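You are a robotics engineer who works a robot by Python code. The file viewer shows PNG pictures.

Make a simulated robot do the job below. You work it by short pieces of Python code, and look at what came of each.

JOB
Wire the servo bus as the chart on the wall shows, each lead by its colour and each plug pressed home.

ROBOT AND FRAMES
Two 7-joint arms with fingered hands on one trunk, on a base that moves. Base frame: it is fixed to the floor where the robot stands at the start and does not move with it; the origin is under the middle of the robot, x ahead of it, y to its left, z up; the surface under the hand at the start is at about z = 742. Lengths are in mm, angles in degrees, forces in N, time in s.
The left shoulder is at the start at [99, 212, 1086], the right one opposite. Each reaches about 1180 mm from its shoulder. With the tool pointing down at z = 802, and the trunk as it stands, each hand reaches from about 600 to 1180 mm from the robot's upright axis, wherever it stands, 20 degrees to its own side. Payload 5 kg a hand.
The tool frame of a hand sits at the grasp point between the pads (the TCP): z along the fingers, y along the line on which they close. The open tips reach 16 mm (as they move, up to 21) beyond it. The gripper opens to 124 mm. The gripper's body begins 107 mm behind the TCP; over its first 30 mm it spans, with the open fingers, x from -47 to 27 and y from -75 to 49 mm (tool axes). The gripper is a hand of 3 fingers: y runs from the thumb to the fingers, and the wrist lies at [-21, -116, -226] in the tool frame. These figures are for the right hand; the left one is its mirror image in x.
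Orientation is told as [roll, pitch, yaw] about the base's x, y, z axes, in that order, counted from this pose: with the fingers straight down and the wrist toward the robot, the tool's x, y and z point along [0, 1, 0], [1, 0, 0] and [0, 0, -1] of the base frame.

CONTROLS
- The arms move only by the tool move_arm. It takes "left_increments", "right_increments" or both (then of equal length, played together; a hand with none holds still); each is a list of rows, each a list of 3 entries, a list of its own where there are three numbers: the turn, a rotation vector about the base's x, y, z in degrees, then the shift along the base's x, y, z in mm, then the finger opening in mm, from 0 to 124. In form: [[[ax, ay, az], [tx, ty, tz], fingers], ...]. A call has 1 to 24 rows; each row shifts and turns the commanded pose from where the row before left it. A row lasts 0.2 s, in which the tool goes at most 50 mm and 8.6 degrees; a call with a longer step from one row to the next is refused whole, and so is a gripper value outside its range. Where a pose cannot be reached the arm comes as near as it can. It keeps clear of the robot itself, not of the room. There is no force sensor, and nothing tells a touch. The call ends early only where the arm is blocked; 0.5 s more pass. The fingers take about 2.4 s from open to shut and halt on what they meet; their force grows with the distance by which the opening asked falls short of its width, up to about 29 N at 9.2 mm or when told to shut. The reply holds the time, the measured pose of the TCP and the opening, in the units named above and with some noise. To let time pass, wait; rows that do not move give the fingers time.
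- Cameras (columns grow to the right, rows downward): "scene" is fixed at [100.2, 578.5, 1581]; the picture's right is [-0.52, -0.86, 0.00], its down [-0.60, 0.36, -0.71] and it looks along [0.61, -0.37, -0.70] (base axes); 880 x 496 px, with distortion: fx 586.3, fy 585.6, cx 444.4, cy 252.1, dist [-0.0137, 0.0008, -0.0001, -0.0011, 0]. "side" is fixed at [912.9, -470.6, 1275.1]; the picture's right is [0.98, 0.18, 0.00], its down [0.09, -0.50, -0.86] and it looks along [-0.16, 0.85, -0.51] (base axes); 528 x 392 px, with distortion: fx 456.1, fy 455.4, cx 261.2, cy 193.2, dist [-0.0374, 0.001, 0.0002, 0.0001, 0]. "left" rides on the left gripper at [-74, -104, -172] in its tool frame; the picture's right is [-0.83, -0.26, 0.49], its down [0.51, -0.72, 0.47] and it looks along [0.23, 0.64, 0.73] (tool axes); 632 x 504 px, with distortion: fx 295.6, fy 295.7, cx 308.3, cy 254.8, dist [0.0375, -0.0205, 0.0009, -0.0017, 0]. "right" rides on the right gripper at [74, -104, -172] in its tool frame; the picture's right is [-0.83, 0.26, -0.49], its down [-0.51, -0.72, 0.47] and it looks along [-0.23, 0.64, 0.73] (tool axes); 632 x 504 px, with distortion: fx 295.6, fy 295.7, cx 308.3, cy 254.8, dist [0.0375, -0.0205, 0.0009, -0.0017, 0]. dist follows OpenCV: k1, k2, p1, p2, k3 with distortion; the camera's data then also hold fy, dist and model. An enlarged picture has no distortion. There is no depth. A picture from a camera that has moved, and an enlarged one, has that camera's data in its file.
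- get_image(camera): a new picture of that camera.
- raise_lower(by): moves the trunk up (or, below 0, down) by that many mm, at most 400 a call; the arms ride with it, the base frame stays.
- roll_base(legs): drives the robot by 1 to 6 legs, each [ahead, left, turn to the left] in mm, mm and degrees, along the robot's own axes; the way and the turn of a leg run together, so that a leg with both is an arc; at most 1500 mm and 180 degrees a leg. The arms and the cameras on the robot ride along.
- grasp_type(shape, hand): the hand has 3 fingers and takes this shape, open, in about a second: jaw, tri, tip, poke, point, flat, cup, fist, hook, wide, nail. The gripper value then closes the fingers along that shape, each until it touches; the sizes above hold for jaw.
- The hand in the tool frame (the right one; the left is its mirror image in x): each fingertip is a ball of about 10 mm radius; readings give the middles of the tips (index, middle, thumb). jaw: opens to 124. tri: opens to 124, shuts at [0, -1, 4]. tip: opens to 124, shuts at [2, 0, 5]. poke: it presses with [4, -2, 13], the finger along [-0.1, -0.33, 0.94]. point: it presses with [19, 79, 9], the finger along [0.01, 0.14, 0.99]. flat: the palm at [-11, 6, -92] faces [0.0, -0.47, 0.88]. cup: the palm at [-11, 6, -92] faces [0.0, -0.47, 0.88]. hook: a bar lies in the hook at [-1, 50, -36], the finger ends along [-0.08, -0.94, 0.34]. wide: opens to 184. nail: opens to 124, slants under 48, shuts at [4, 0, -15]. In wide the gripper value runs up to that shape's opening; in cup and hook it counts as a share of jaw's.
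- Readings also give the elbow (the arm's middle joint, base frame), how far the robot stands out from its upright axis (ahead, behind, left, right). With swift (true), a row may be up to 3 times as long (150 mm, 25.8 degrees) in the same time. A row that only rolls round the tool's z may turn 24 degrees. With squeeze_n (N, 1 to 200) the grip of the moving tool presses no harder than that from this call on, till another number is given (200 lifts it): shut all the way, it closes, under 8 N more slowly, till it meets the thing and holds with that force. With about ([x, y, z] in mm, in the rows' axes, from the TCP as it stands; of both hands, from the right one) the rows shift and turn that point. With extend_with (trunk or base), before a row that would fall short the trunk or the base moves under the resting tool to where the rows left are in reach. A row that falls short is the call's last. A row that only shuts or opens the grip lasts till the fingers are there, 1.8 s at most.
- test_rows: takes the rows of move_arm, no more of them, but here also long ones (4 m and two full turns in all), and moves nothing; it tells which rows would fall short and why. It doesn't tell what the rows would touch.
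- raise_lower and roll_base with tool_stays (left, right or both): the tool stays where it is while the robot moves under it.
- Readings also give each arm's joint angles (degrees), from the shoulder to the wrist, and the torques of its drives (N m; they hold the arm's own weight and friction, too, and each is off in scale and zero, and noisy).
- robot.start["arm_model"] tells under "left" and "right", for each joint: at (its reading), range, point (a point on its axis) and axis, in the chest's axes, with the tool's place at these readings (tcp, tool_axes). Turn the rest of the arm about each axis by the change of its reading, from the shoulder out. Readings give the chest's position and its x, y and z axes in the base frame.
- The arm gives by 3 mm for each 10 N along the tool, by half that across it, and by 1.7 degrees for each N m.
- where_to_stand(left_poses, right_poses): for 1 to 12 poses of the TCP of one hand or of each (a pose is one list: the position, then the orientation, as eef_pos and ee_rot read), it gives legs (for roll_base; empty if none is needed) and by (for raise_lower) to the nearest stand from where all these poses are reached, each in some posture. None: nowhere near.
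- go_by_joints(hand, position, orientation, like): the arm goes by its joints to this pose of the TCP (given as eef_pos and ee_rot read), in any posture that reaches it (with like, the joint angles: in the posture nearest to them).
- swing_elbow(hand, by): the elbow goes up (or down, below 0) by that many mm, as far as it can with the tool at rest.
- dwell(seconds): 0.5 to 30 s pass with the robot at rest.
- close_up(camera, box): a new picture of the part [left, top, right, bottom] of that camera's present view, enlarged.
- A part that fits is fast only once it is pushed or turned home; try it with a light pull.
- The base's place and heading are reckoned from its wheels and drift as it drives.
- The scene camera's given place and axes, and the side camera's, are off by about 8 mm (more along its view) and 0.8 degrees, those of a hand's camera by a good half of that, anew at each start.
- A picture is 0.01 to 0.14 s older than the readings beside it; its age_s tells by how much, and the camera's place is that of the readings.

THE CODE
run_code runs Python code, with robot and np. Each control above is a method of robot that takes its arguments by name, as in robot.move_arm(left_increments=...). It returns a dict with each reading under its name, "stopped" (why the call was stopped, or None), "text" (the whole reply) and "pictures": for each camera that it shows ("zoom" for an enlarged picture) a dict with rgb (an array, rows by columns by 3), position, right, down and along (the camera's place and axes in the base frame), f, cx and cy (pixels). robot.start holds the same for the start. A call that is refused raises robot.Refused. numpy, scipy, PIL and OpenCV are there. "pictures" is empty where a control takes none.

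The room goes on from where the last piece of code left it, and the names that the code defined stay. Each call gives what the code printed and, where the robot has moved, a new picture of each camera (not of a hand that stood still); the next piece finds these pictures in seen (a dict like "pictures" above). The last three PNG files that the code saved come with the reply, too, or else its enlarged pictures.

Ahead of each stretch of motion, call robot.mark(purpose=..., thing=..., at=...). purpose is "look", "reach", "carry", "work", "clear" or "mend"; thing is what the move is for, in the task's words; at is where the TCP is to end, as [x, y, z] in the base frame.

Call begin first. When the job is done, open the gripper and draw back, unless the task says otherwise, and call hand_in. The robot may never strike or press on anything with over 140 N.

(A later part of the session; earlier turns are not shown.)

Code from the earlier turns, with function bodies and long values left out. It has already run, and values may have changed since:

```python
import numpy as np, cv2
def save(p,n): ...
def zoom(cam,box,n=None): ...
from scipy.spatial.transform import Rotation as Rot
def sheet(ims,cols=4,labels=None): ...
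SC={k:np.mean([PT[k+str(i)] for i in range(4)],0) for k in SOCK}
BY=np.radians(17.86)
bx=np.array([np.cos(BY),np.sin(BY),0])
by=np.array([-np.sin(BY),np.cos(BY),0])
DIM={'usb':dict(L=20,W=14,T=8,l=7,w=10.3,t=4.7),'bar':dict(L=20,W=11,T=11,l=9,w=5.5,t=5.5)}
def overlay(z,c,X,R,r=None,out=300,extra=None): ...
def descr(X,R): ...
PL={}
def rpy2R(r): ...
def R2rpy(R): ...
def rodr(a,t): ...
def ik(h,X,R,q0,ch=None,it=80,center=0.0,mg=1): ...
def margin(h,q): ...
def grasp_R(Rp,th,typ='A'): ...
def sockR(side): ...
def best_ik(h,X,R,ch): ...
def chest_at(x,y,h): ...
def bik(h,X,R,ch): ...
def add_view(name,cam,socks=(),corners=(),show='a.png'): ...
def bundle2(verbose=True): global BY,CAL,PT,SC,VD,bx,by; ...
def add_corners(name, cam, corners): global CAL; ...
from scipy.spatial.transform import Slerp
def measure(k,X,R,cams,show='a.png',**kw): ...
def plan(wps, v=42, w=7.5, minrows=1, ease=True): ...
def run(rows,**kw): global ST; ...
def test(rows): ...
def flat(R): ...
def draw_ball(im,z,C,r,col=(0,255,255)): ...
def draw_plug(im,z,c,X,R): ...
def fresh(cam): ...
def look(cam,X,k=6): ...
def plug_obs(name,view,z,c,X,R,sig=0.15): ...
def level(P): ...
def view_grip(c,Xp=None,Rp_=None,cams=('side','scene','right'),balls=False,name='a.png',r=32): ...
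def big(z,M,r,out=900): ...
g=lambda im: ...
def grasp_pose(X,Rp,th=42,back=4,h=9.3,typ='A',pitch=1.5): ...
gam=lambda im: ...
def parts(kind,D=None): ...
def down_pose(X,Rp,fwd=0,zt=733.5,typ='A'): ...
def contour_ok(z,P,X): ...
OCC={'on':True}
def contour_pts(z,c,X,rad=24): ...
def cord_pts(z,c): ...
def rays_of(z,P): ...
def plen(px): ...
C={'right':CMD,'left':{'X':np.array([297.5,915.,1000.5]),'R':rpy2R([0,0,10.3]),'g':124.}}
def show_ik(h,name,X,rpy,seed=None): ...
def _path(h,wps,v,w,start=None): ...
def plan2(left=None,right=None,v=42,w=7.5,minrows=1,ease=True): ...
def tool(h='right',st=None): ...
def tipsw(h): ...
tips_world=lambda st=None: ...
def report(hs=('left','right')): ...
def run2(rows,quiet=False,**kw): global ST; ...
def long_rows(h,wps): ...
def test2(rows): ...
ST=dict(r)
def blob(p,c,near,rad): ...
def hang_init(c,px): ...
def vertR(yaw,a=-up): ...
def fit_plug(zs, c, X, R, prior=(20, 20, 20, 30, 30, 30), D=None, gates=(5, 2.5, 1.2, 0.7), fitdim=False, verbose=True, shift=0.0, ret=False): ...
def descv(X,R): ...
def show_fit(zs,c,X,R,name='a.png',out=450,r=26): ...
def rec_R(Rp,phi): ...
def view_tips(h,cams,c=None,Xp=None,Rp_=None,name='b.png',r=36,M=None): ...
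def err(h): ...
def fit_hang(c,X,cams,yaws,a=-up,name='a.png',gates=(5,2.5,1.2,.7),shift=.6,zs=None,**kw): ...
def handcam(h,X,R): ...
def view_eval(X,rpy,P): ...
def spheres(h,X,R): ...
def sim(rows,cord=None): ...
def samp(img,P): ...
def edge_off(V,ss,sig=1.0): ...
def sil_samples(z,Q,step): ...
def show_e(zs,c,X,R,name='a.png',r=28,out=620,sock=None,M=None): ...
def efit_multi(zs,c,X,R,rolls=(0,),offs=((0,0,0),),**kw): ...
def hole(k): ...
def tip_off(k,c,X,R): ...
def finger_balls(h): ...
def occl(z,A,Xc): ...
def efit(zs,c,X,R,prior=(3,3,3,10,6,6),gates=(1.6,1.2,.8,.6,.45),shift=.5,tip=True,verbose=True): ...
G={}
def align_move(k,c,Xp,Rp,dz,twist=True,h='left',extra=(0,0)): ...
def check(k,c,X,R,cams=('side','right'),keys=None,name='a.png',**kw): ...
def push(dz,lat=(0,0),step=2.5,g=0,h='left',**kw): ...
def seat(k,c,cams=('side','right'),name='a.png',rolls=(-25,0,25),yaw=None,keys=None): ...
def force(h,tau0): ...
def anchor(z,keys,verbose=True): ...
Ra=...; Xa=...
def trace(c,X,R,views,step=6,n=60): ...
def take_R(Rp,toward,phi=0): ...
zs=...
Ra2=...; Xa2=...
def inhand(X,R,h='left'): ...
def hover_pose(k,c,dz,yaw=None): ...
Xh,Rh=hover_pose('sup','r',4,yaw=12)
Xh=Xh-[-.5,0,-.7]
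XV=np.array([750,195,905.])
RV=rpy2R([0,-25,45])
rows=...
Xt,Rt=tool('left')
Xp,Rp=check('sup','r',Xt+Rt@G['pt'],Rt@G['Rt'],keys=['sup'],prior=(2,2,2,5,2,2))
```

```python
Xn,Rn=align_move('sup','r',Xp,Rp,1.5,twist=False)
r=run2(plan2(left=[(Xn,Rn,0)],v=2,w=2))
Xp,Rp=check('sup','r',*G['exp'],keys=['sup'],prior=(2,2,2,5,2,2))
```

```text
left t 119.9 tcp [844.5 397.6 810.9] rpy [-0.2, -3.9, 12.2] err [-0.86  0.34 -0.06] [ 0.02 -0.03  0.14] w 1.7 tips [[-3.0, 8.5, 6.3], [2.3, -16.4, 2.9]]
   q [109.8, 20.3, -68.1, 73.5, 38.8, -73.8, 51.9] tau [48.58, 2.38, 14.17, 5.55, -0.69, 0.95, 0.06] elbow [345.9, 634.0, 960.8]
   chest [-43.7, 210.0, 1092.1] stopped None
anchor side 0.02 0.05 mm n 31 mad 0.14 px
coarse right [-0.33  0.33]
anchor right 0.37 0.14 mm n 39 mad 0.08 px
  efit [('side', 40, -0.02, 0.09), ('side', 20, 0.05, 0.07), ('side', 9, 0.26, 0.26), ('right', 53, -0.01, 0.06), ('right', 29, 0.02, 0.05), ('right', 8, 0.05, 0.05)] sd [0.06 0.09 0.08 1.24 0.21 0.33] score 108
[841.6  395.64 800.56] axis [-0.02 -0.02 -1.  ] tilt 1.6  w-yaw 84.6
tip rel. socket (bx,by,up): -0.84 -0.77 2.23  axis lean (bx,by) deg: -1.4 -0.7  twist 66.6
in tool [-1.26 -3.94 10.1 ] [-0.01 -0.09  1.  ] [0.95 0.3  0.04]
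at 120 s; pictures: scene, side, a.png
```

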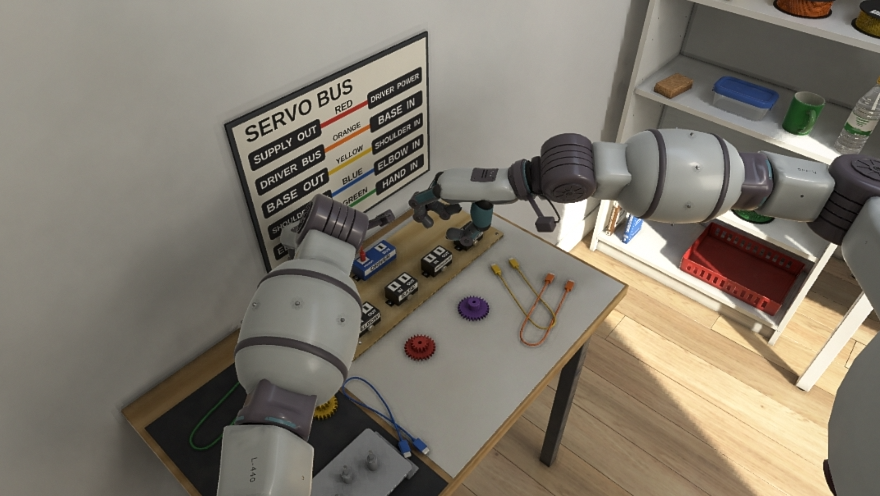

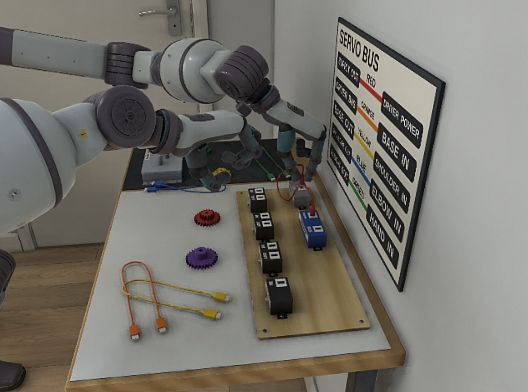

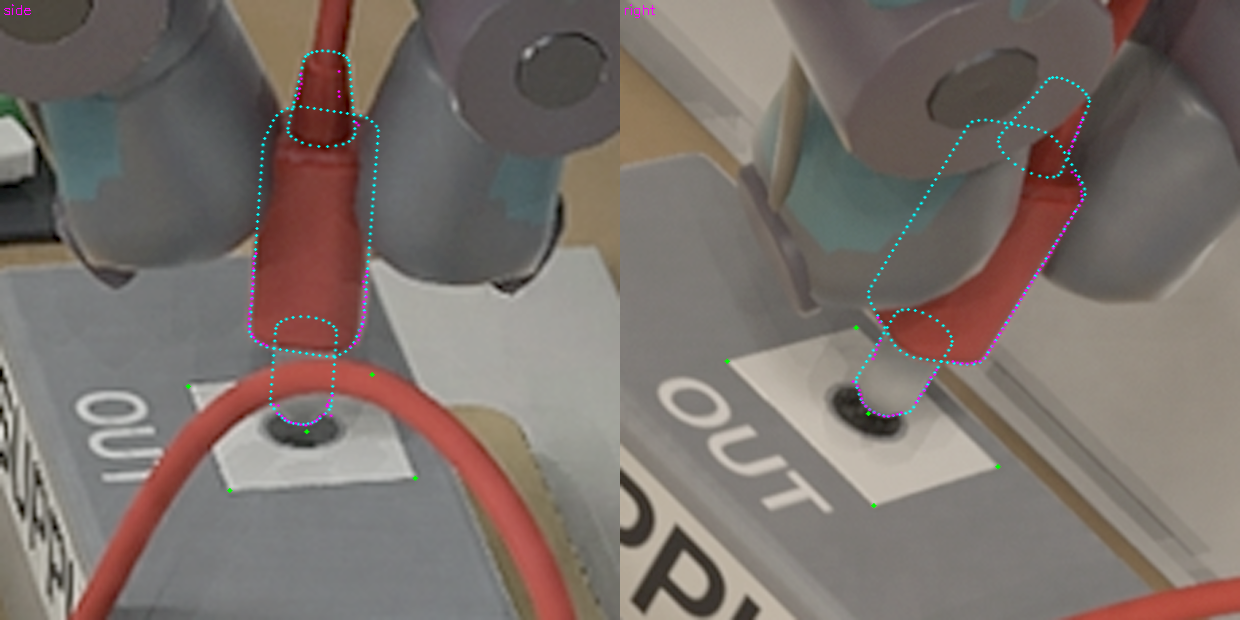

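```python
TAU0=np.array(ST['left_joint torques'])
robot.mark(purpose='work',thing='red plug into SUPPLY OUT',at=(C['left']['X']+[0,0,-11]).tolist())
r=push(-9,(0.5,0.75),step=2.3,squeeze_n=15); print('F',force('left',TAU0))
Xp,Rp=check('sup','r',Xp+[0,0,-5],Rp,keys=['sup'],offs=((0,0,0),(0,0,2),(0,0,-2),(0,0,-4)),tip=False,prior=(2,2,3,8,3,3))
```

```text
left t 121.3 tcp [844.7 397.3 805. ] rpy [-0.3, -3.9, 12.1] err [-0.9  -0.82  3.04] [-0.08 -0.06  0.04] w 0.0 tips [[-3.9, 8.1, 5.8], [1.8, -15.2, 3.8]]
   q [109.3, 20.4, -68.1, 73.4, 38.5, -73.3, 52.0] tau [43.66, 2.61, 12.34, 4.6, -0.34, 0.64, 0.03] elbow [346.6, 634.4, 957.8]
   chest [-43.9, 209.6, 1092.2] stopped None
F [-0.74  0.22  4.98]
anchor side -0.01 0.00 mm n 26 mad 0.15 px
coarse right [0.33 1.  ]
anchor right -0.22 -0.54 mm n 33 mad 0.09 px
  efit [('side', 18, -0.04, 0.05), ('side', 8, 0.04, 0.07), ('right', 38, 0.0, 0.04), ('right', 8, 0.01, 0.03)] sd [0.07 0.09 0.12 1.46 0.22 0.46] score 61
[842.21 396.03 795.14] axis [-0.05  0.   -1.  ] tilt 2.6  w-yaw 80.3
tip rel. socket (bx,by,up): -0.48 -0.04 -3.18  axis lean (bx,by) deg: -2.5 1.0  twist 62.3
in tool [-0.67 -3.36  9.65] [ 0.02 -0.11  0.99] [0.93 0.37 0.03]
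at 121 s; pictures: scene, left, side, a.png
```

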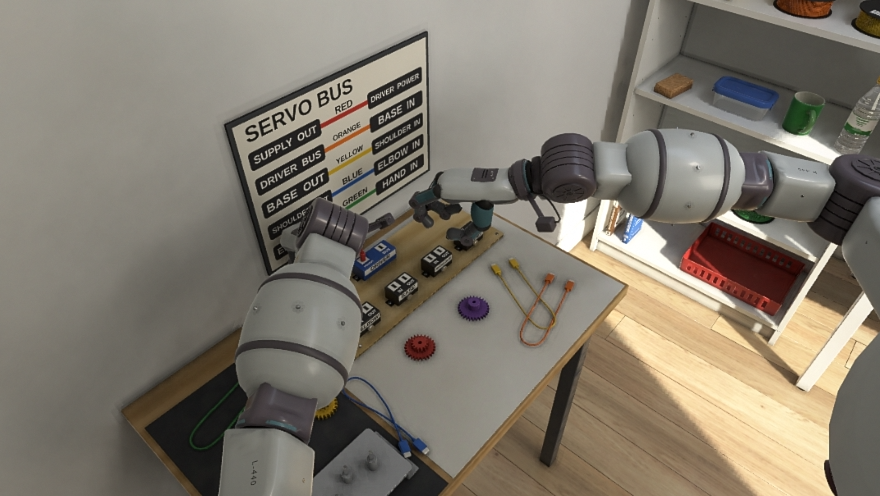

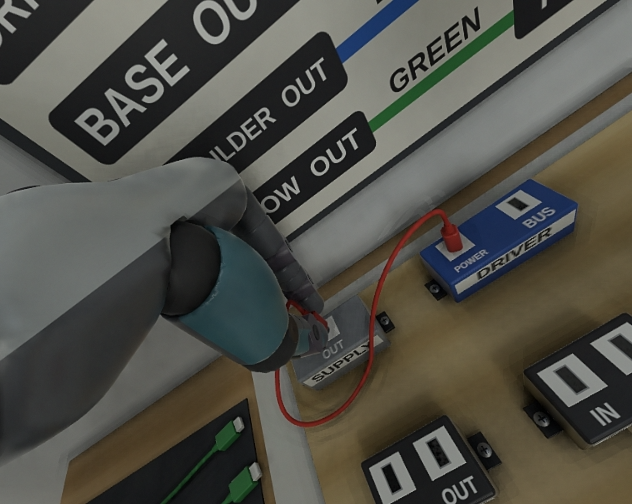

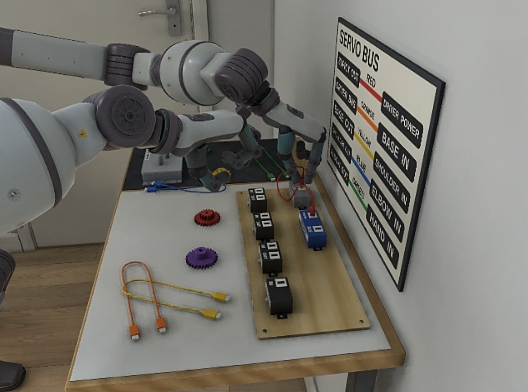

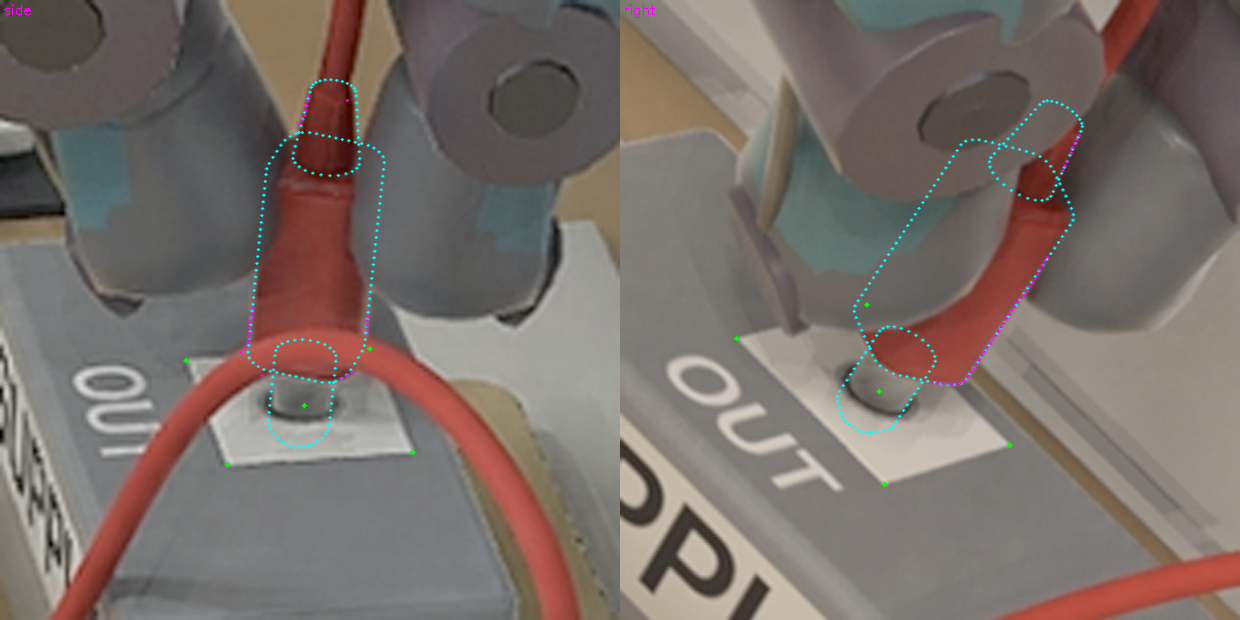

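```python
r=push(-10,(-0.5,0.3),step=2.5); print('F',force('left',TAU0))
Xp,Rp=seat('sup','r',yaw=80,rolls=(-15,0,15)); Xt,Rt=tool('left'); print('in tool',Rt.T@(Xp-Xt))
```

```text
left t 122.6 tcp [845.9 396.9 799. ] rpy [-0.2, -4.2, 12.1] err [ 0.87 -1.36  7.04] [ 0.08 -0.33  0.04] w 0.0 tips [[-3.0, 8.5, 5.6], [3.8, -15.1, 4.0]]
   q [108.8, 20.3, -68.0, 73.3, 38.0, -72.8, 52.1] tau [40.04, 3.2, 10.57, 2.91, -0.19, 0.05, -0.22] elbow [343.7, 634.0, 951.9]
   chest [-44.8, 211.6, 1092.0] stopped None
F [-0.75 -0.94  9.21]
anchor side -0.01 0.03 mm n 23 mad 0.07 px
coarse right [0.67 1.  ]
anchor right -0.68 -0.42 mm n 24 mad 0.09 px
  efit [('side', 20, -0.01, 0.05), ('side', 9, 0.13, 0.38), ('right', 52, 0.01, 0.09), ('right', 6, -0.04, 0.05)] sd [0.07 0.1  0.11 1.62 0.25 0.47] score 61
[842.06 396.67 789.52] axis [-0.04 -0.02 -1.  ] tilt 2.5  w-yaw 83.0
front face rel. socket (bx,by,up): -0.07 0.24 -0.22
in tool [ 0.61 -4.49  9.18]
at 123 s; pictures: scene, left, side, a.png
```

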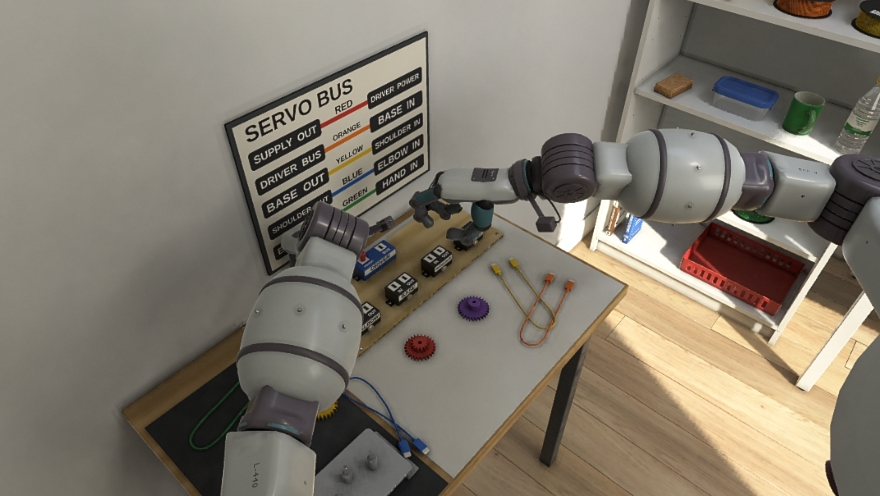

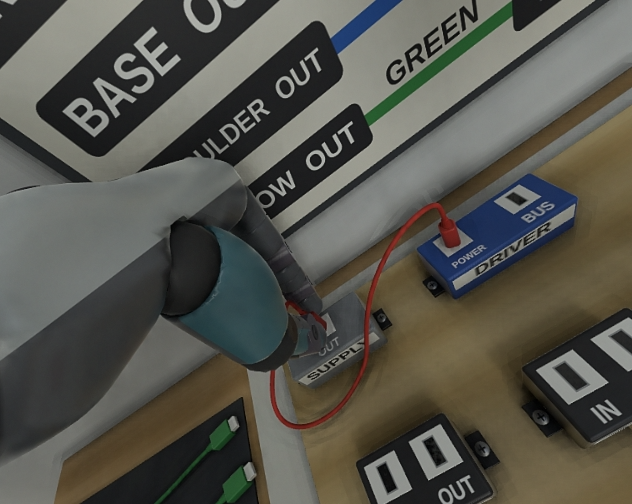

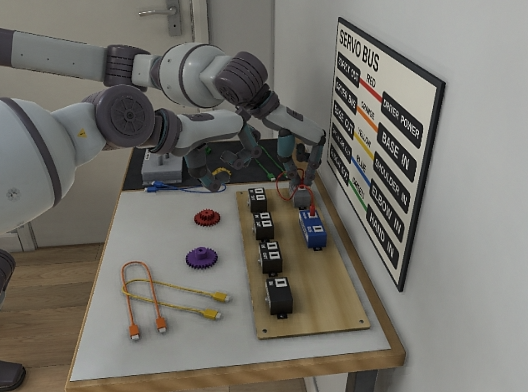

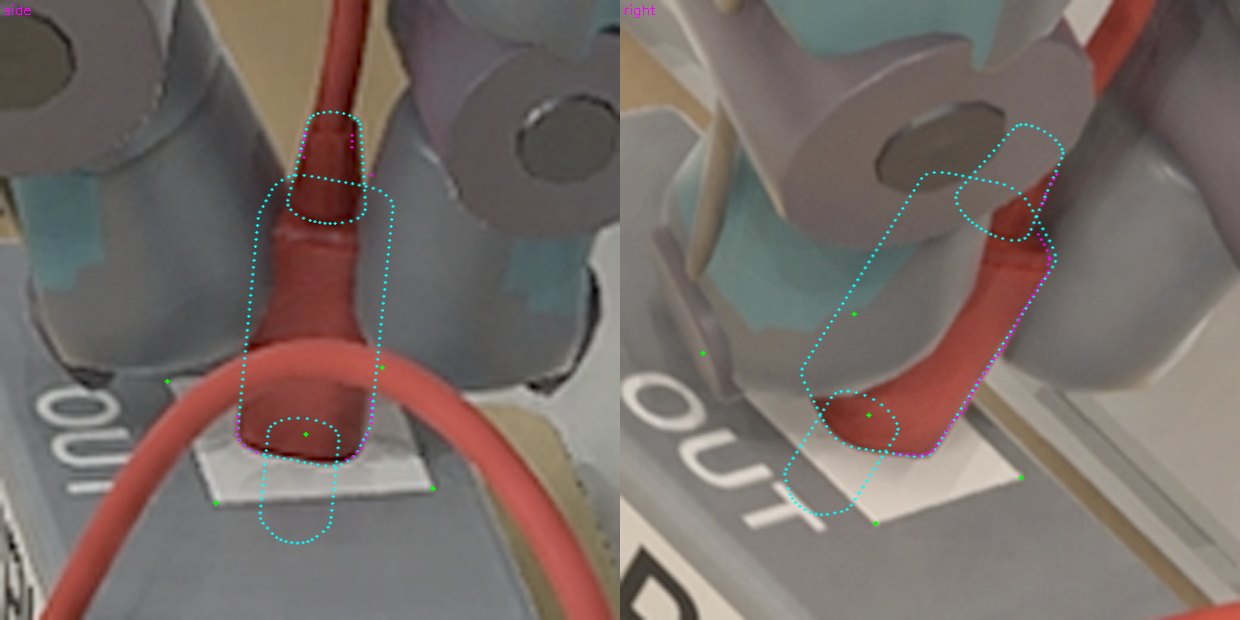

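```python
robot.mark(purpose='work',thing='press and light pull, red plug in SUPPLY OUT',at=tool('left')[0].tolist())
r=run2({'left':[[[0,0,0],[0,0,-2],0],[[0,0,0],[0,0,0],0],[[0,0,0],[0,0,4],0],[[0,0,0],[0,0,4],0],[[0,0,0],[0,0,4],0]]}); print('F',force('left',TAU0))
Xp,Rp=seat('sup','r',yaw=80,rolls=(0,))
```

```text
left t 124.2 tcp [842.9 397.9 801. ] rpy [-0.2, -3.9, 12.1] err [-2.13 -0.36 -0.96] [ 0.02 -0.03  0.04] w 0.0 tips [[-3.3, 7.1, 5.1], [1.3, -16.7, 4.1]]
   q [108.9, 20.4, -67.8, 73.6, 38.0, -73.4, 52.0] tau [50.62, 2.35, 15.86, 6.4, -0.7, 0.77, -0.02] elbow [345.2, 634.8, 953.2]
   chest [-43.2, 211.6, 1092.6] stopped None
F [ 2.71 -0.44 -3.49]
anchor side -0.00 0.03 mm n 25 mad 0.06 px
coarse right [1.   1.67]
anchor right -0.45 -0.51 mm n 23 mad 0.12 px
  efit [('side', 26, -0.04, 0.08), ('side', 7, 0.07, 0.21), ('right', 24, -0.01, 0.05), ('right', 2, 0.08, 0.1)] sd [0.06 0.11 0.11 1.44 0.27 0.74] score 42
[841.26 397.08 789.5 ] axis [ 0.   -0.07 -1.  ] tilt 3.7  w-yaw 81.4
front face rel. socket (bx,by,up): -0.46 0.30 -0.22
at 124 s; pictures: scene, side, a.png
```

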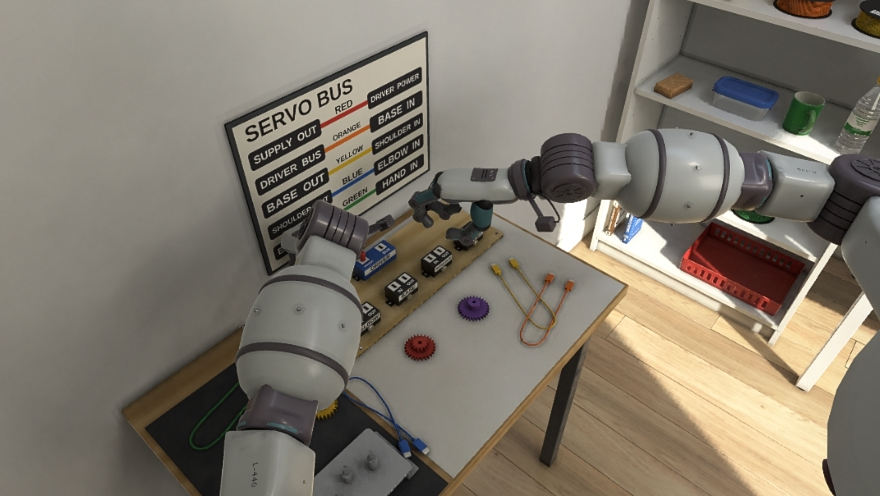

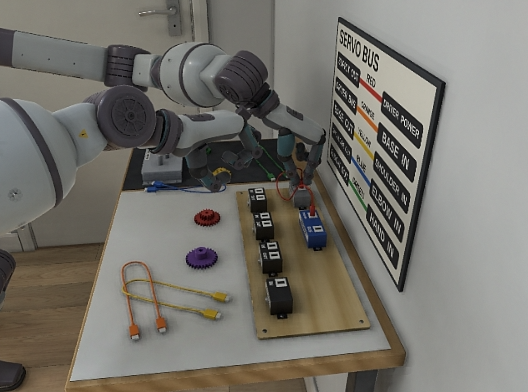

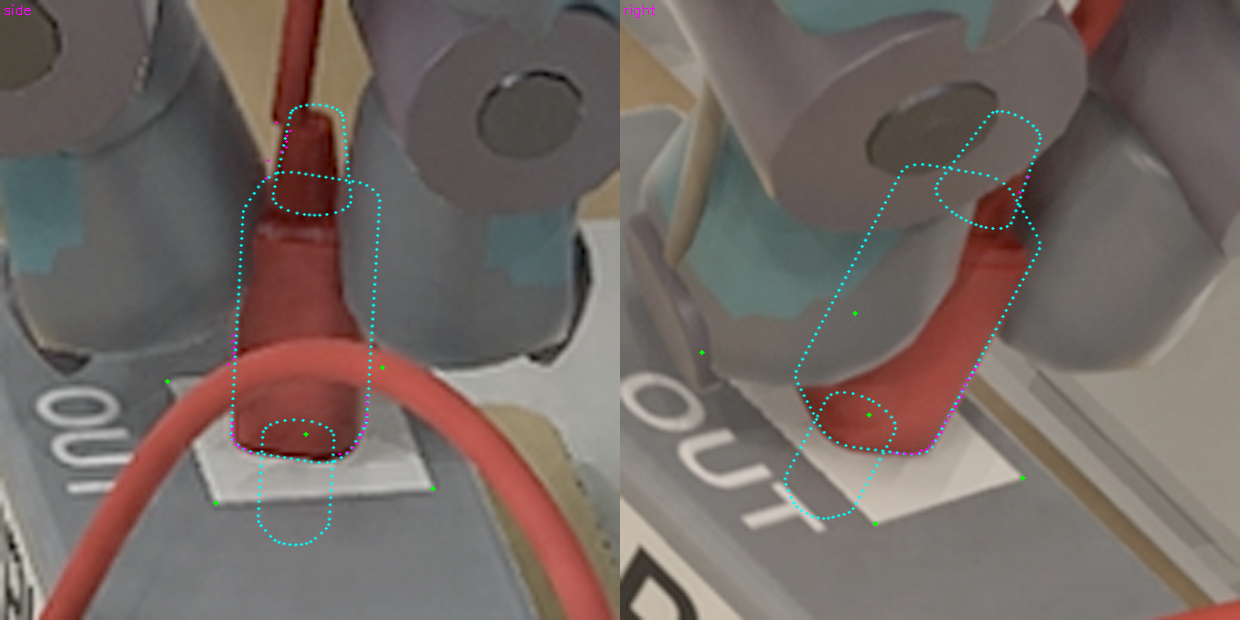

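```python
OCC['on']=False
sh=np.array([1.5,4,-2.])
ims=[]
for k in('o1','o2','y1','y2','g1','g2'):
    X0=PL[k][0]+sh; zs=[look(c,X0) for c in (('scene','side') if k[0]!='g' else ('right','left'))]
    X,R=fit_plug(zs,k[0],X0,flat(PL[k][1]),prior=(9,9,9,.5,.5,9),fitdim=True,gates=(4,2.5,1.2,.6),shift=0 if k[0]!='g' else 1.5); print(k,descr(X,R))
    if k[0]!='g': PL[k]=(X,R)
    if k in('o1','y1','g1'):
        for z in zs: ims.append(gam(overlay(z,k[0],X+z['shift'],R,out=400,r=22)))
save(sheet(ims,4),'a.png')
zoom('scene',[505,285,575,355],'b.png'); zoom('side',[105,255,185,315],'c.png')
```

```text
n [105, 159] rms [0.1  0.06] [20.79 12.86  7.26] shift [-0. -0. -0.  0.]
o1 [671.8  -13.72 748.03] head -58.7 pitch -0.2 roll 0.1
  n [113, 159] rms [0.07 0.05] [20.96 12.91  6.75] shift [-0.02 -0.01 -0.02  0.01]
o2 [636.47 -35.26 747.43] head -57.9 pitch 0.0 roll 0.2
  n [100, 148] rms [0.13 0.07] [19.72 12.59  7.97] shift [-0.02 -0.01 -0.02  0.01]
y1 [745.71  62.87 747.51] head -8.5 pitch -0.1 roll 0.2
  n [100, 158] rms [0.07 0.06] [19.79 12.76  7.84] shift [-0.02 -0.01 -0.02  0.01]
y2 [741.48  22.19 747.45] head -7.0 pitch -0.1 roll 0.1
  n [178, 333] rms [0.04 0.04] [20.11 12.89  7.91] shift [-0.67 -0.62  0.66 -0.66]
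g1 [759.02 490.6  746.03] head -58.2 pitch 0.0 roll 0.0
  n [159, 286] rms [0.07 0.07] [20.01 12.97  7.85] shift [-0.57 -0.72  0.71 -0.56]
g2 [793.33 512.45 745.42] head -58.4 pitch 0.1 roll -0.0
at 124 s; pictures: a.png, b.png, c.png
```

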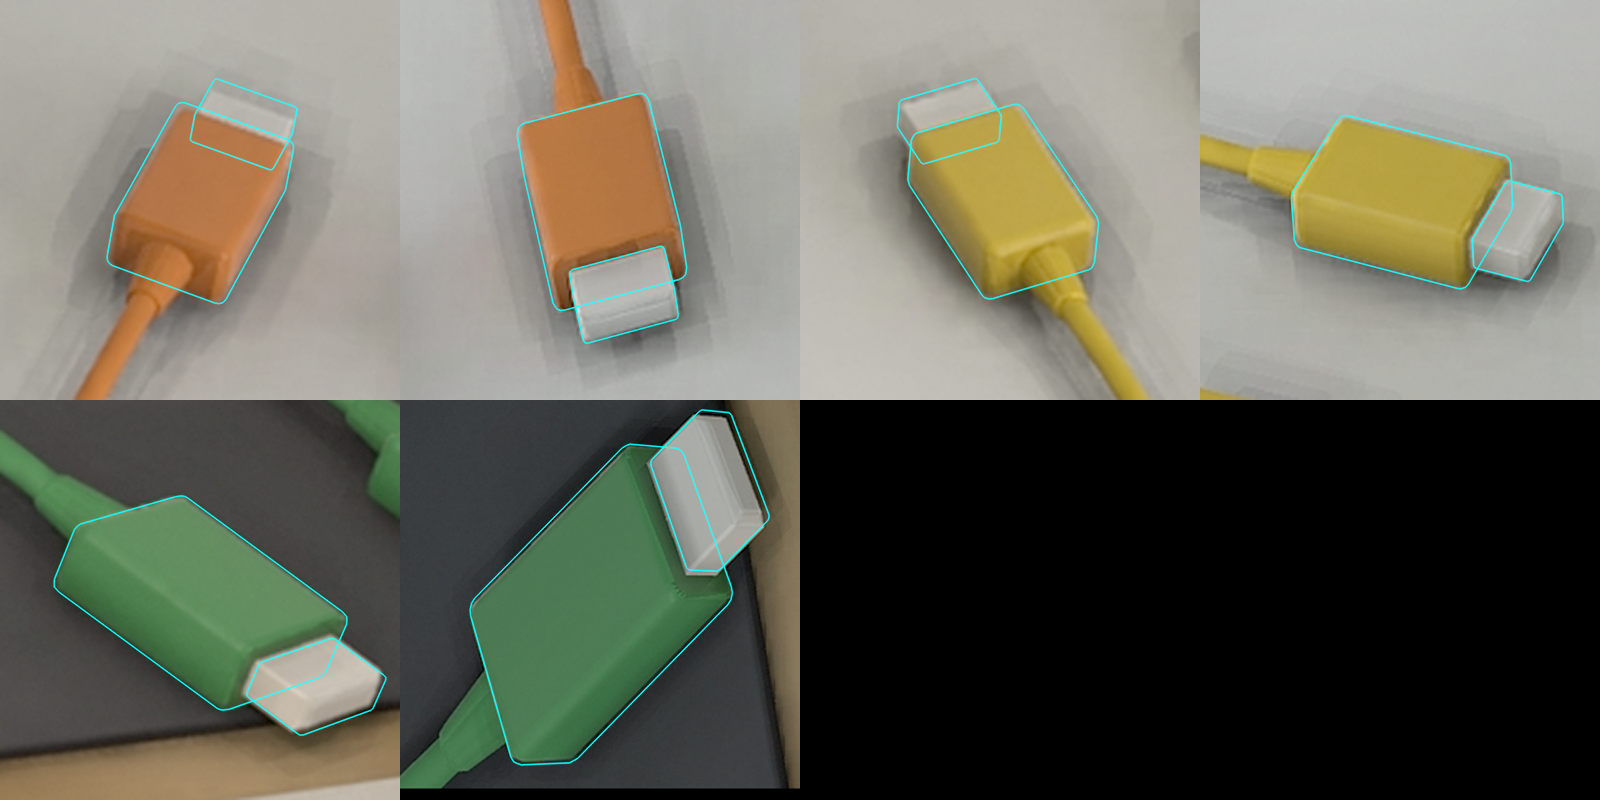

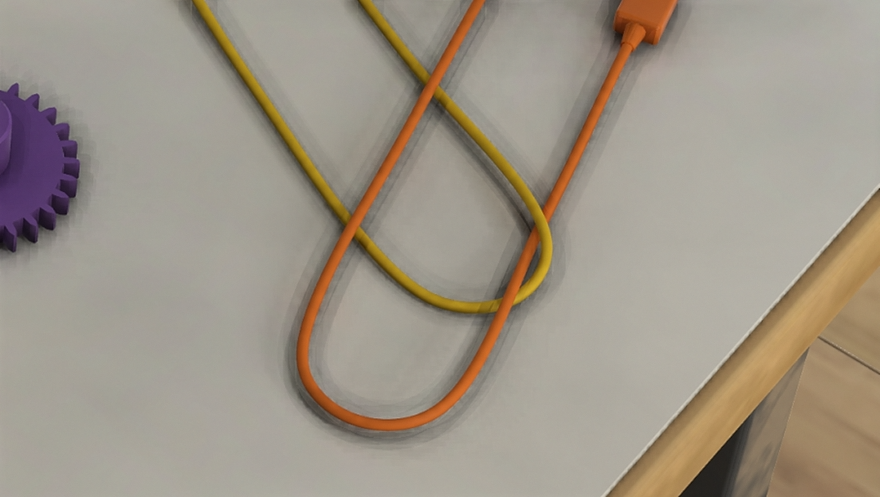

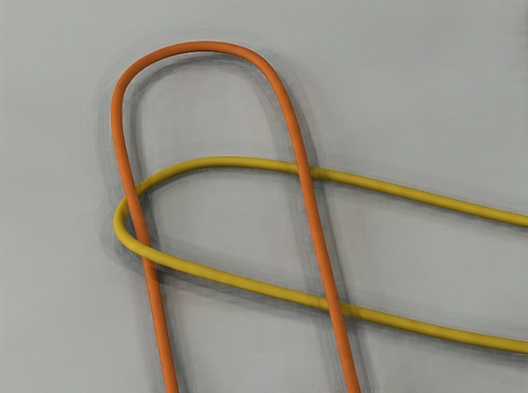

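```python
DIM['usb']=dict(L=20,W=12.9,T=7.9,l=6.3,w=9.5,t=4.6)
def down_pose(X,Rp,fwd=5.5,lat=0,zt=734.0):
    Rp=flat(Rp); Rg=grasp_R(Rp,0,'A'); B=X+fwd*Rp[:,0]+lat*Rg[:,1]; P=B-Rg@np.array([4.6,-0.8,0]); P[2]=zt
    return P,Rg
Xg,Rg=down_pose(*PL['o1'],lat=.6); print(Xg,R2rpy(Rg))
robot.mark(purpose='clear',thing='red plug in SUPPLY OUT',at=(C['left']['X']+[0,0,60]).tolist())
run2({'left':[[[0,0,0],[0,0,-1],0],[[0,0,0],[0,0,0],22]]},quiet=True)
L0=C['left']['X']; XS=np.array([570,400,930.]); RS=rpy2R([-28,0,5])
rows=plan2(left=[(L0+[0,0,35]-3*bx,C['left']['R'],24,2),(L0+[-70,0,95],rpy2R([-10,-2,10]),28),(XS,RS,32)],right=[([690,40,850],rpy2R([0,-8,35]),20),(Xg+[0,0,24],Rg,18)],v=32)
sim(rows); test2({h:r[:24] for h,r in rows.items()})
robot.mark(purpose='reach',thing='orange lead, first plug',at=Xg.tolist())
r=run2(rows)
def pick_check(k,cams=('right','side','scene'),name='a.png'):
    zs=[look(c,PL[k][0]) for c in cams]
    for z in zs: z['fb']=finger_balls('right')
    X,R=efit_multi(zs,k[0],*PL[k],shift=2,prior=(2,2,.5,1,1,3),gates=(3,2,1.2,.8,.6)); print(descr(X,R),[z['shift'] for z in zs])
    show_e(zs,k[0],X,R,out=450,name=name); return X,R,zs
X1,R1,zs=pick_check('o1')
```

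```text
[678.24 -21.62 734.  ] [ 0.    0.   31.28]
14 rows; hands apart [68, 88, 115, 156, 195, 233, 267, 302, 321, 342, 362, 375, 379, 381] 
 wall min 8 lowest 762 cord span [0, 0, 0, 0, 0, 0, 0, 0, 0, 0, 0, 0, 0, 0]
every row is in reach
left fingertips at the last pose, as now bent (base frame): [[591.0, 398.0, 927.0], [563.0, 438.0, 975.0], [548.0, 396.0, 927.0]]
right fingertips at the last pose, as now bent (base frame): [[696.0, -6.0, 772.0], [682.0, -34.0, 814.0], [658.0, -30.0, 775.0]]
left t 128.9 tcp [570.  399.8 933.1] rpy [-27.9, -0.2, 5.3] err [ 0.  -0.2  3.1] [ 0.12 -0.19  0.3 ] w 31.0 tips [[-2.1, 26.3, 5.1], [-0.1, -26.1, 4.1]]
   q [97.0, 48.8, -48.6, 120.7, 62.9, -73.7, 66.0] tau [34.19, 9.03, 14.45, 2.75, -0.27, 1.35, 0.08] elbow [171.5, 814.5, 937.4]
right t 128.9 tcp [679.3 -21.1 759.1] rpy [0.2, 0.1, 31.2] err [1.06 0.52 1.1 ] [ 0.12  0.19 -0.08] w 19.4 tips [[4.6, 20.2, -15.0], [3.6, -20.6, -16.0]]
   q [112.8, 71.4, -85.8, 107.9, 70.7, -48.0, 21.4] tau [21.09, 7.11, 22.84, 3.15, -0.33, 1.06, 0.25] elbow [265.1, -398.3, 1038.4]
   chest [-44.8, 211.9, 1094.7] stopped None
  efit [('right', 56, 0.01, 0.01), ('right', 13, -0.0, 0.0), ('side', 93, -0.02, 0.05), ('side', 40, 0.11, 0.12), ('side', 5, 0.12, 0.12), ('scene', 101, 0.05, 0.06), ('scene', 31, 0.55, 0.55), ('scene', 6, 0.01, 0.01)] sd [0.05 0.07 0.07 0.35 0.33 0.11] score 257
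[671.52 -13.27 748.07] axis [ 0.52 -0.85 -0.05] tilt 87.3  w-yaw 31.3
[671.52 -13.27 748.07] head -58.7 pitch -2.7 roll 1.0 [array([-0.59, -1.18, -0.74]), array([0.03, 0.01, 0.02]), array([-0.02, -0.03, -0.01])]
at 129 s; pictures: scene, right, left, side, a.png
```

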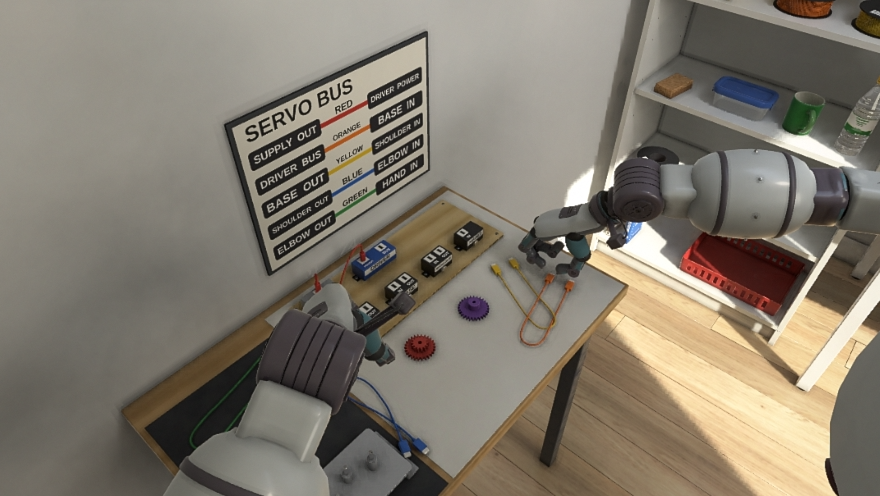

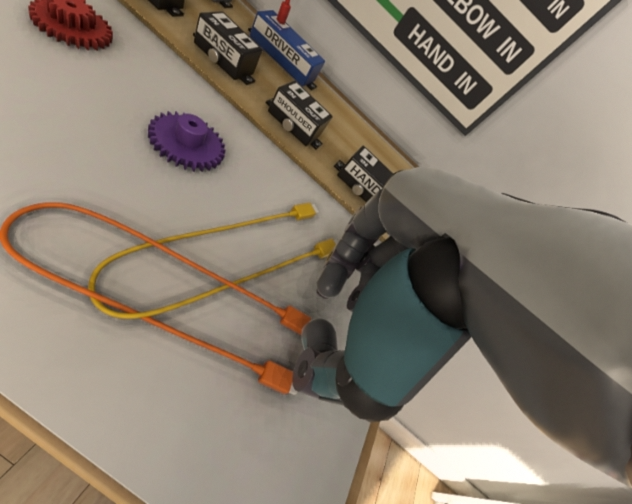

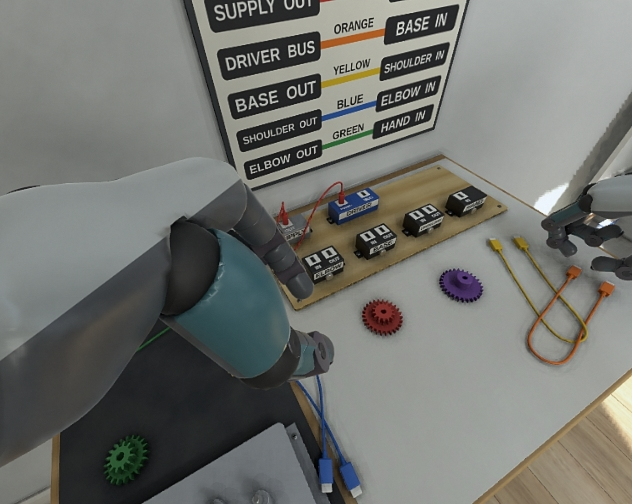

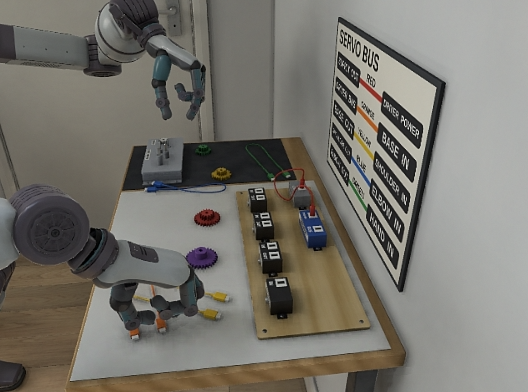

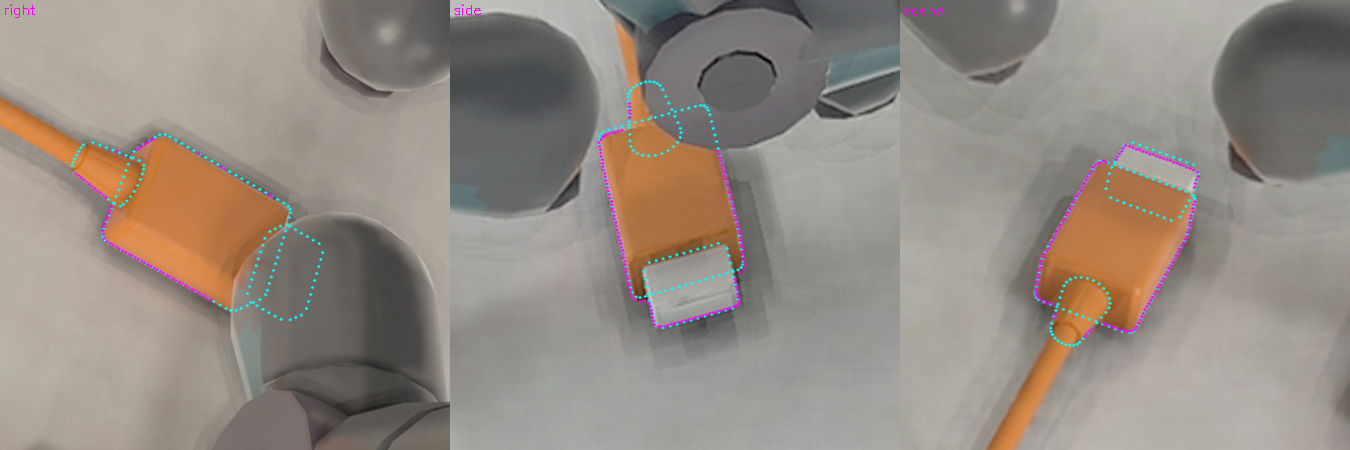

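```python
view_tips('right',('side','scene','right'),'o',X1,R1,name='a.png',r=40)
T=tipsw('right'); print((T[[0,2]]-X1)@flat(R1))
```

```text
[[  6.24  22.81  26.01]
 [  7.14 -17.99  27.07]]
at 129 s; pictures: a.png
```

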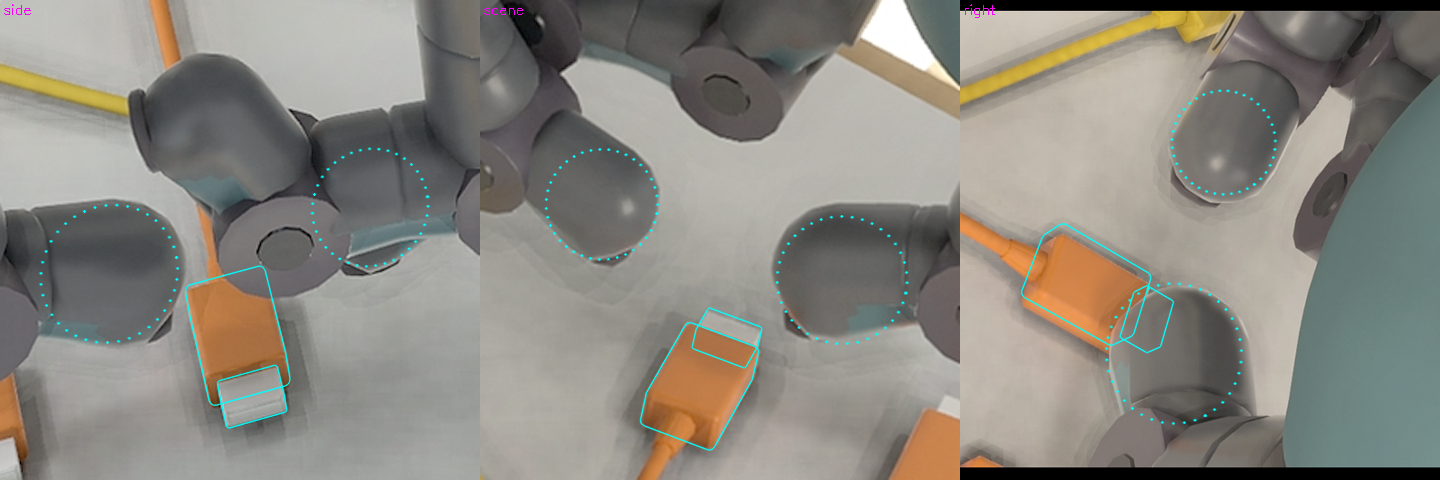

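```python
def pick_down(X,R,fwd=5.3,lat=0.0,zt=733.8,g=None):
    F=flat(R); T=tipsw('right'); m=((T[0]+T[2])/2-X)@F; c=C['right']; g=g or c['g']
    Xn=c['X']+(fwd-m[0])*F[:,0]+(lat-m[1])*F[:,1]; Xn[2]=zt
    rows=plan2(right=[(Xn+[0,0,11],c['R'],g),(Xn,c['R'],g,2)],v=10); rows['right'].append([[0,0,0],[0,0,0],g])
    r=run2(rows); print('tips rel plug',(tipsw('right')[[0,2]]-X)@F); return Xn
robot.mark(purpose='reach',thing='orange lead, first plug',at=Xg.tolist())
Xn=pick_down(X1,R1)
r=run2({'right':[[[0,0,0],[0,0,0],0]]},squeeze_n=5); print('tips rel plug',(tipsw('right')[[0,2]]-X1)@flat(R1))
robot.mark(purpose='carry',thing='orange lead',at=(Xn+[0,0,24]).tolist())
r=run2({'right':[[[0,0,0],[0,0,8],0]]*3})
def giver_fit(c,cams,name='a.png',p0=None,R0=None):
    Xt,Rt=tool('right'); Xe=Xt+Rt@(np.array([10,-1,-11.]) if p0 is None else p0); Re=Rt@(np.diag([-1.,1,-1]) if R0 is None else R0)
    zs=[look(k,Xe) for k in cams]
    for z in zs: z['fb']=finger_balls('right')
    X,R=efit_multi(zs,c,Xe,Re,offs=((0,0,0),(2,0,0),(-2,0,0),(0,2,0),(0,-2,0),(0,0,2),(0,0,-2)),shift=1.2,prior=(3,3,3,10,10,10),gates=(2.5,1.8,1.2,.8,.6))
    G['gp']=Rt.T@(X-Xt); G['gR']=Rt.T@R
    print('in tool',G['gp'],G['gR'][:,0],G['gR'][:,1],'balls',(tipsw('right')[[0,2]]-X)@R); show_e(zs,c,X,R,out=480,name=name); return X,R
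Xa,Ra=giver_fit('o',('right','side','scene'))
```

```text
right t 130.6 tcp [675.9 -20.8 739.5] rpy [0.1, 0.7, 31.3] err [0.44 0.89 5.7 ] [-0.28  0.65  0.02] w 19.6 tips [[4.6, 20.2, -15.0], [2.3, -18.4, -16.7]]
   q [111.0, 70.9, -86.0, 107.6, 69.2, -46.9, 22.0] tau [16.48, 7.92, 15.7, 3.76, 0.1, 0.13, 0.13] elbow [268.7, -395.0, 1035.4]
   chest [-45.1, 211.9, 1093.7] stopped None
tips rel plug [[  4.15  20.21   6.19]
 [  6.43 -18.37   8.35]]
right t 131.9 tcp [675.9 -20.1 737. ] rpy [0.1, 0.4, 31.3] err [0.44 1.59 3.2 ] [-0.12  0.39  0.02] w 8.6 tips [[5.5, 12.6, -14.4], [2.2, -14.9, -16.7]]
   q [110.9, 71.0, -86.0, 107.6, 68.9, -46.7, 22.2] tau [17.59, 9.23, 17.47, 3.59, 0.13, 0.19, -0.06] elbow [265.2, -393.5, 1037.2]
   chest [-44.9, 211.7, 1093.7] stopped None
tips rel plug [[  2.65  12.89   3.25]
 [  5.93 -14.59   5.73]]
right t 132.9 tcp [674.7 -21.  756.8] rpy [0.1, 0.0, 31.2] err [-0.76  0.69 -1.  ] [ 0.09  0.05 -0.08] w 7.2 tips [[5.9, 13.1, -14.2], [3.5, -14.3, -16.1]]
   q [111.8, 71.5, -84.7, 108.5, 70.0, -48.2, 21.8] tau [21.1, 9.25, 22.8, 4.58, -0.07, 0.94, 0.31] elbow [266.8, -397.2, 1038.9]
   chest [-42.7, 211.1, 1093.8] stopped None
  efit [('right', 50, 0.07, 0.26), ('right', 15, -0.12, 0.14), ('right', 13, 0.05, 0.05), ('side', 4, -0.35, 0.35), ('side', 22, 0.02, 0.04), ('scene', 53, 0.02, 0.05), ('scene', 20, 0.04, 0.05), ('scene', 11, 0.01, 0.02)] sd [0.07 0.07 0.09 0.66 0.34 0.19] score 119
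[669.49 -11.98 766.38] axis [ 0.56 -0.83  0.08] tilt 94.7  w-yaw 34.2
in tool [10.43  0.22 -9.57] [-1.    0.05 -0.08] [ 0.05  1.   -0.06] balls [[  5.5   12.89   3.4 ]
 [  6.77 -14.43   6.89]]
at 133 s; pictures: scene, right, side, a.png
```

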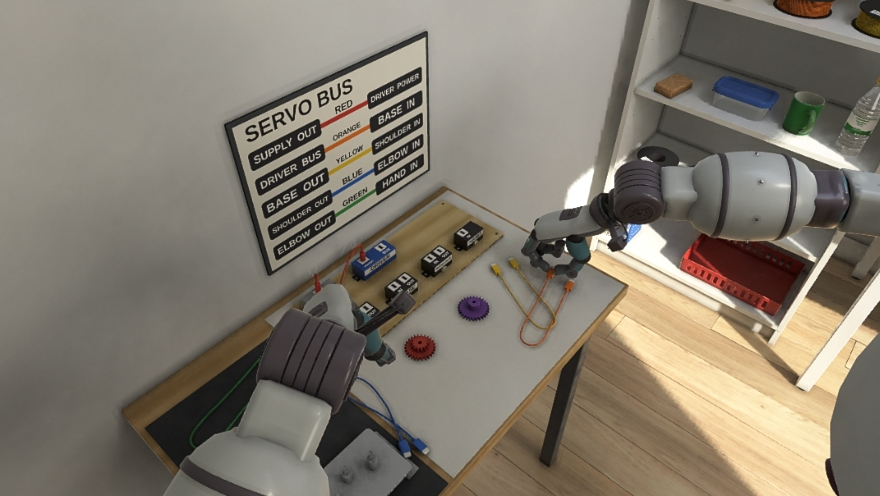

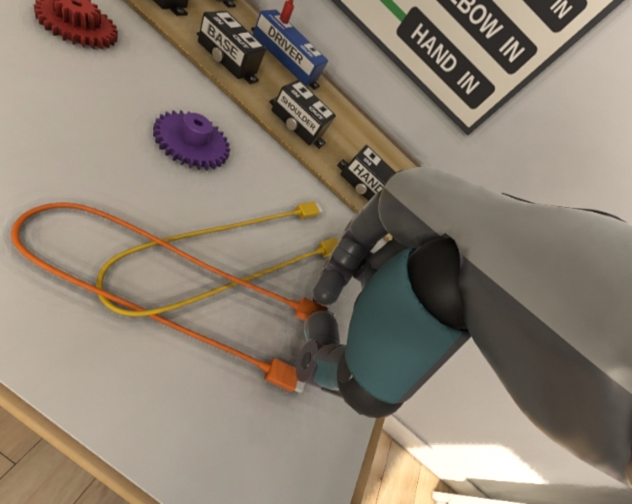

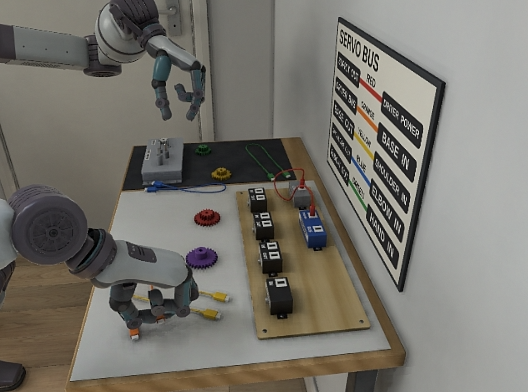

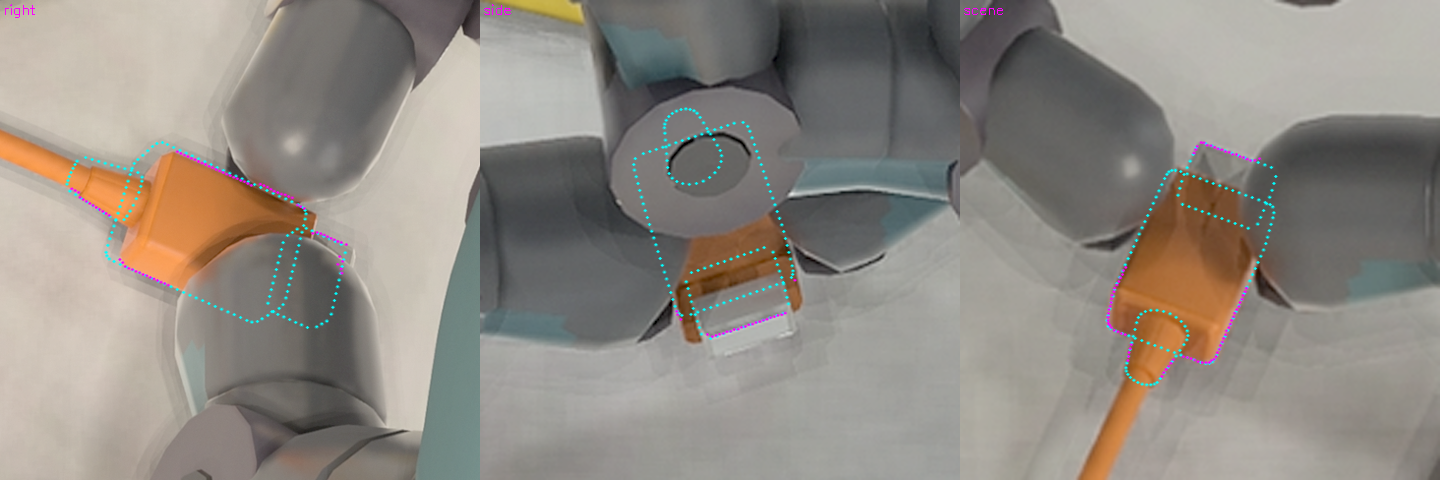

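```python
Rg=C['right']['R'].copy(); X0=C['right']['X'].copy()
RH=rpy2R([0,-68,72]); XH=np.array([670,215,1175.])
Wp=[([650,20,850],Rg,0),([600,190,950],rpy2R([0,-15,40]),0),([630,215,1080],rpy2R([0,-45,58]),0),(XH,RH,0)]
rows=plan2(right=Wp,v=26,w=5); sim(rows)
t=robot.test_rows(right_increments=long_rows('right',Wp))['text']; print(t)
if t.startswith('every'):
    robot.mark(purpose='carry',thing='orange lead',at=XH.tolist())
    r=run2(rows)
```

```text
27 rows; hands apart [378, 372, 364, 355, 346, 329, 305, 278, 251, 225, 202, 184, 175, 174, 175, 180, 187, 194, 201, 210, 214, 221, 230, 238, 247, 253, 256] 
 wall min 257 lowest 773 cord span [0, 0, 0, 0, 0, 0, 0, 0, 0, 0, 0, 0, 0, 0, 0, 0, 0, 0, 0, 0, 0, 0, 0, 0, 0, 0, 0]
every row is in reach
right fingertips at the last pose, as now bent (base frame): [[662.0, 210.0, 1192.0], [663.0, 150.0, 1197.0], [661.0, 196.0, 1167.0]]
right t 139.5 tcp [ 670.4  216.2 1175.2] rpy [0.6, -67.8, 71.4] err [0.4 1.2 0.2] [-0.12  0.28 -0.04] w 6.5 tips [[5.9, 13.1, -14.2], [1.9, -15.0, -16.6]]
   q [94.0, 53.4, -36.8, 106.6, 134.3, -24.0, -48.5] tau [25.17, 13.36, 19.53, 5.12, 0.91, 1.12, 0.3] elbow [341.6, -313.3, 941.4]
   chest [-42.8, 211.3, 1092.9] stopped None
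at 140 s; pictures: scene, right, side
```

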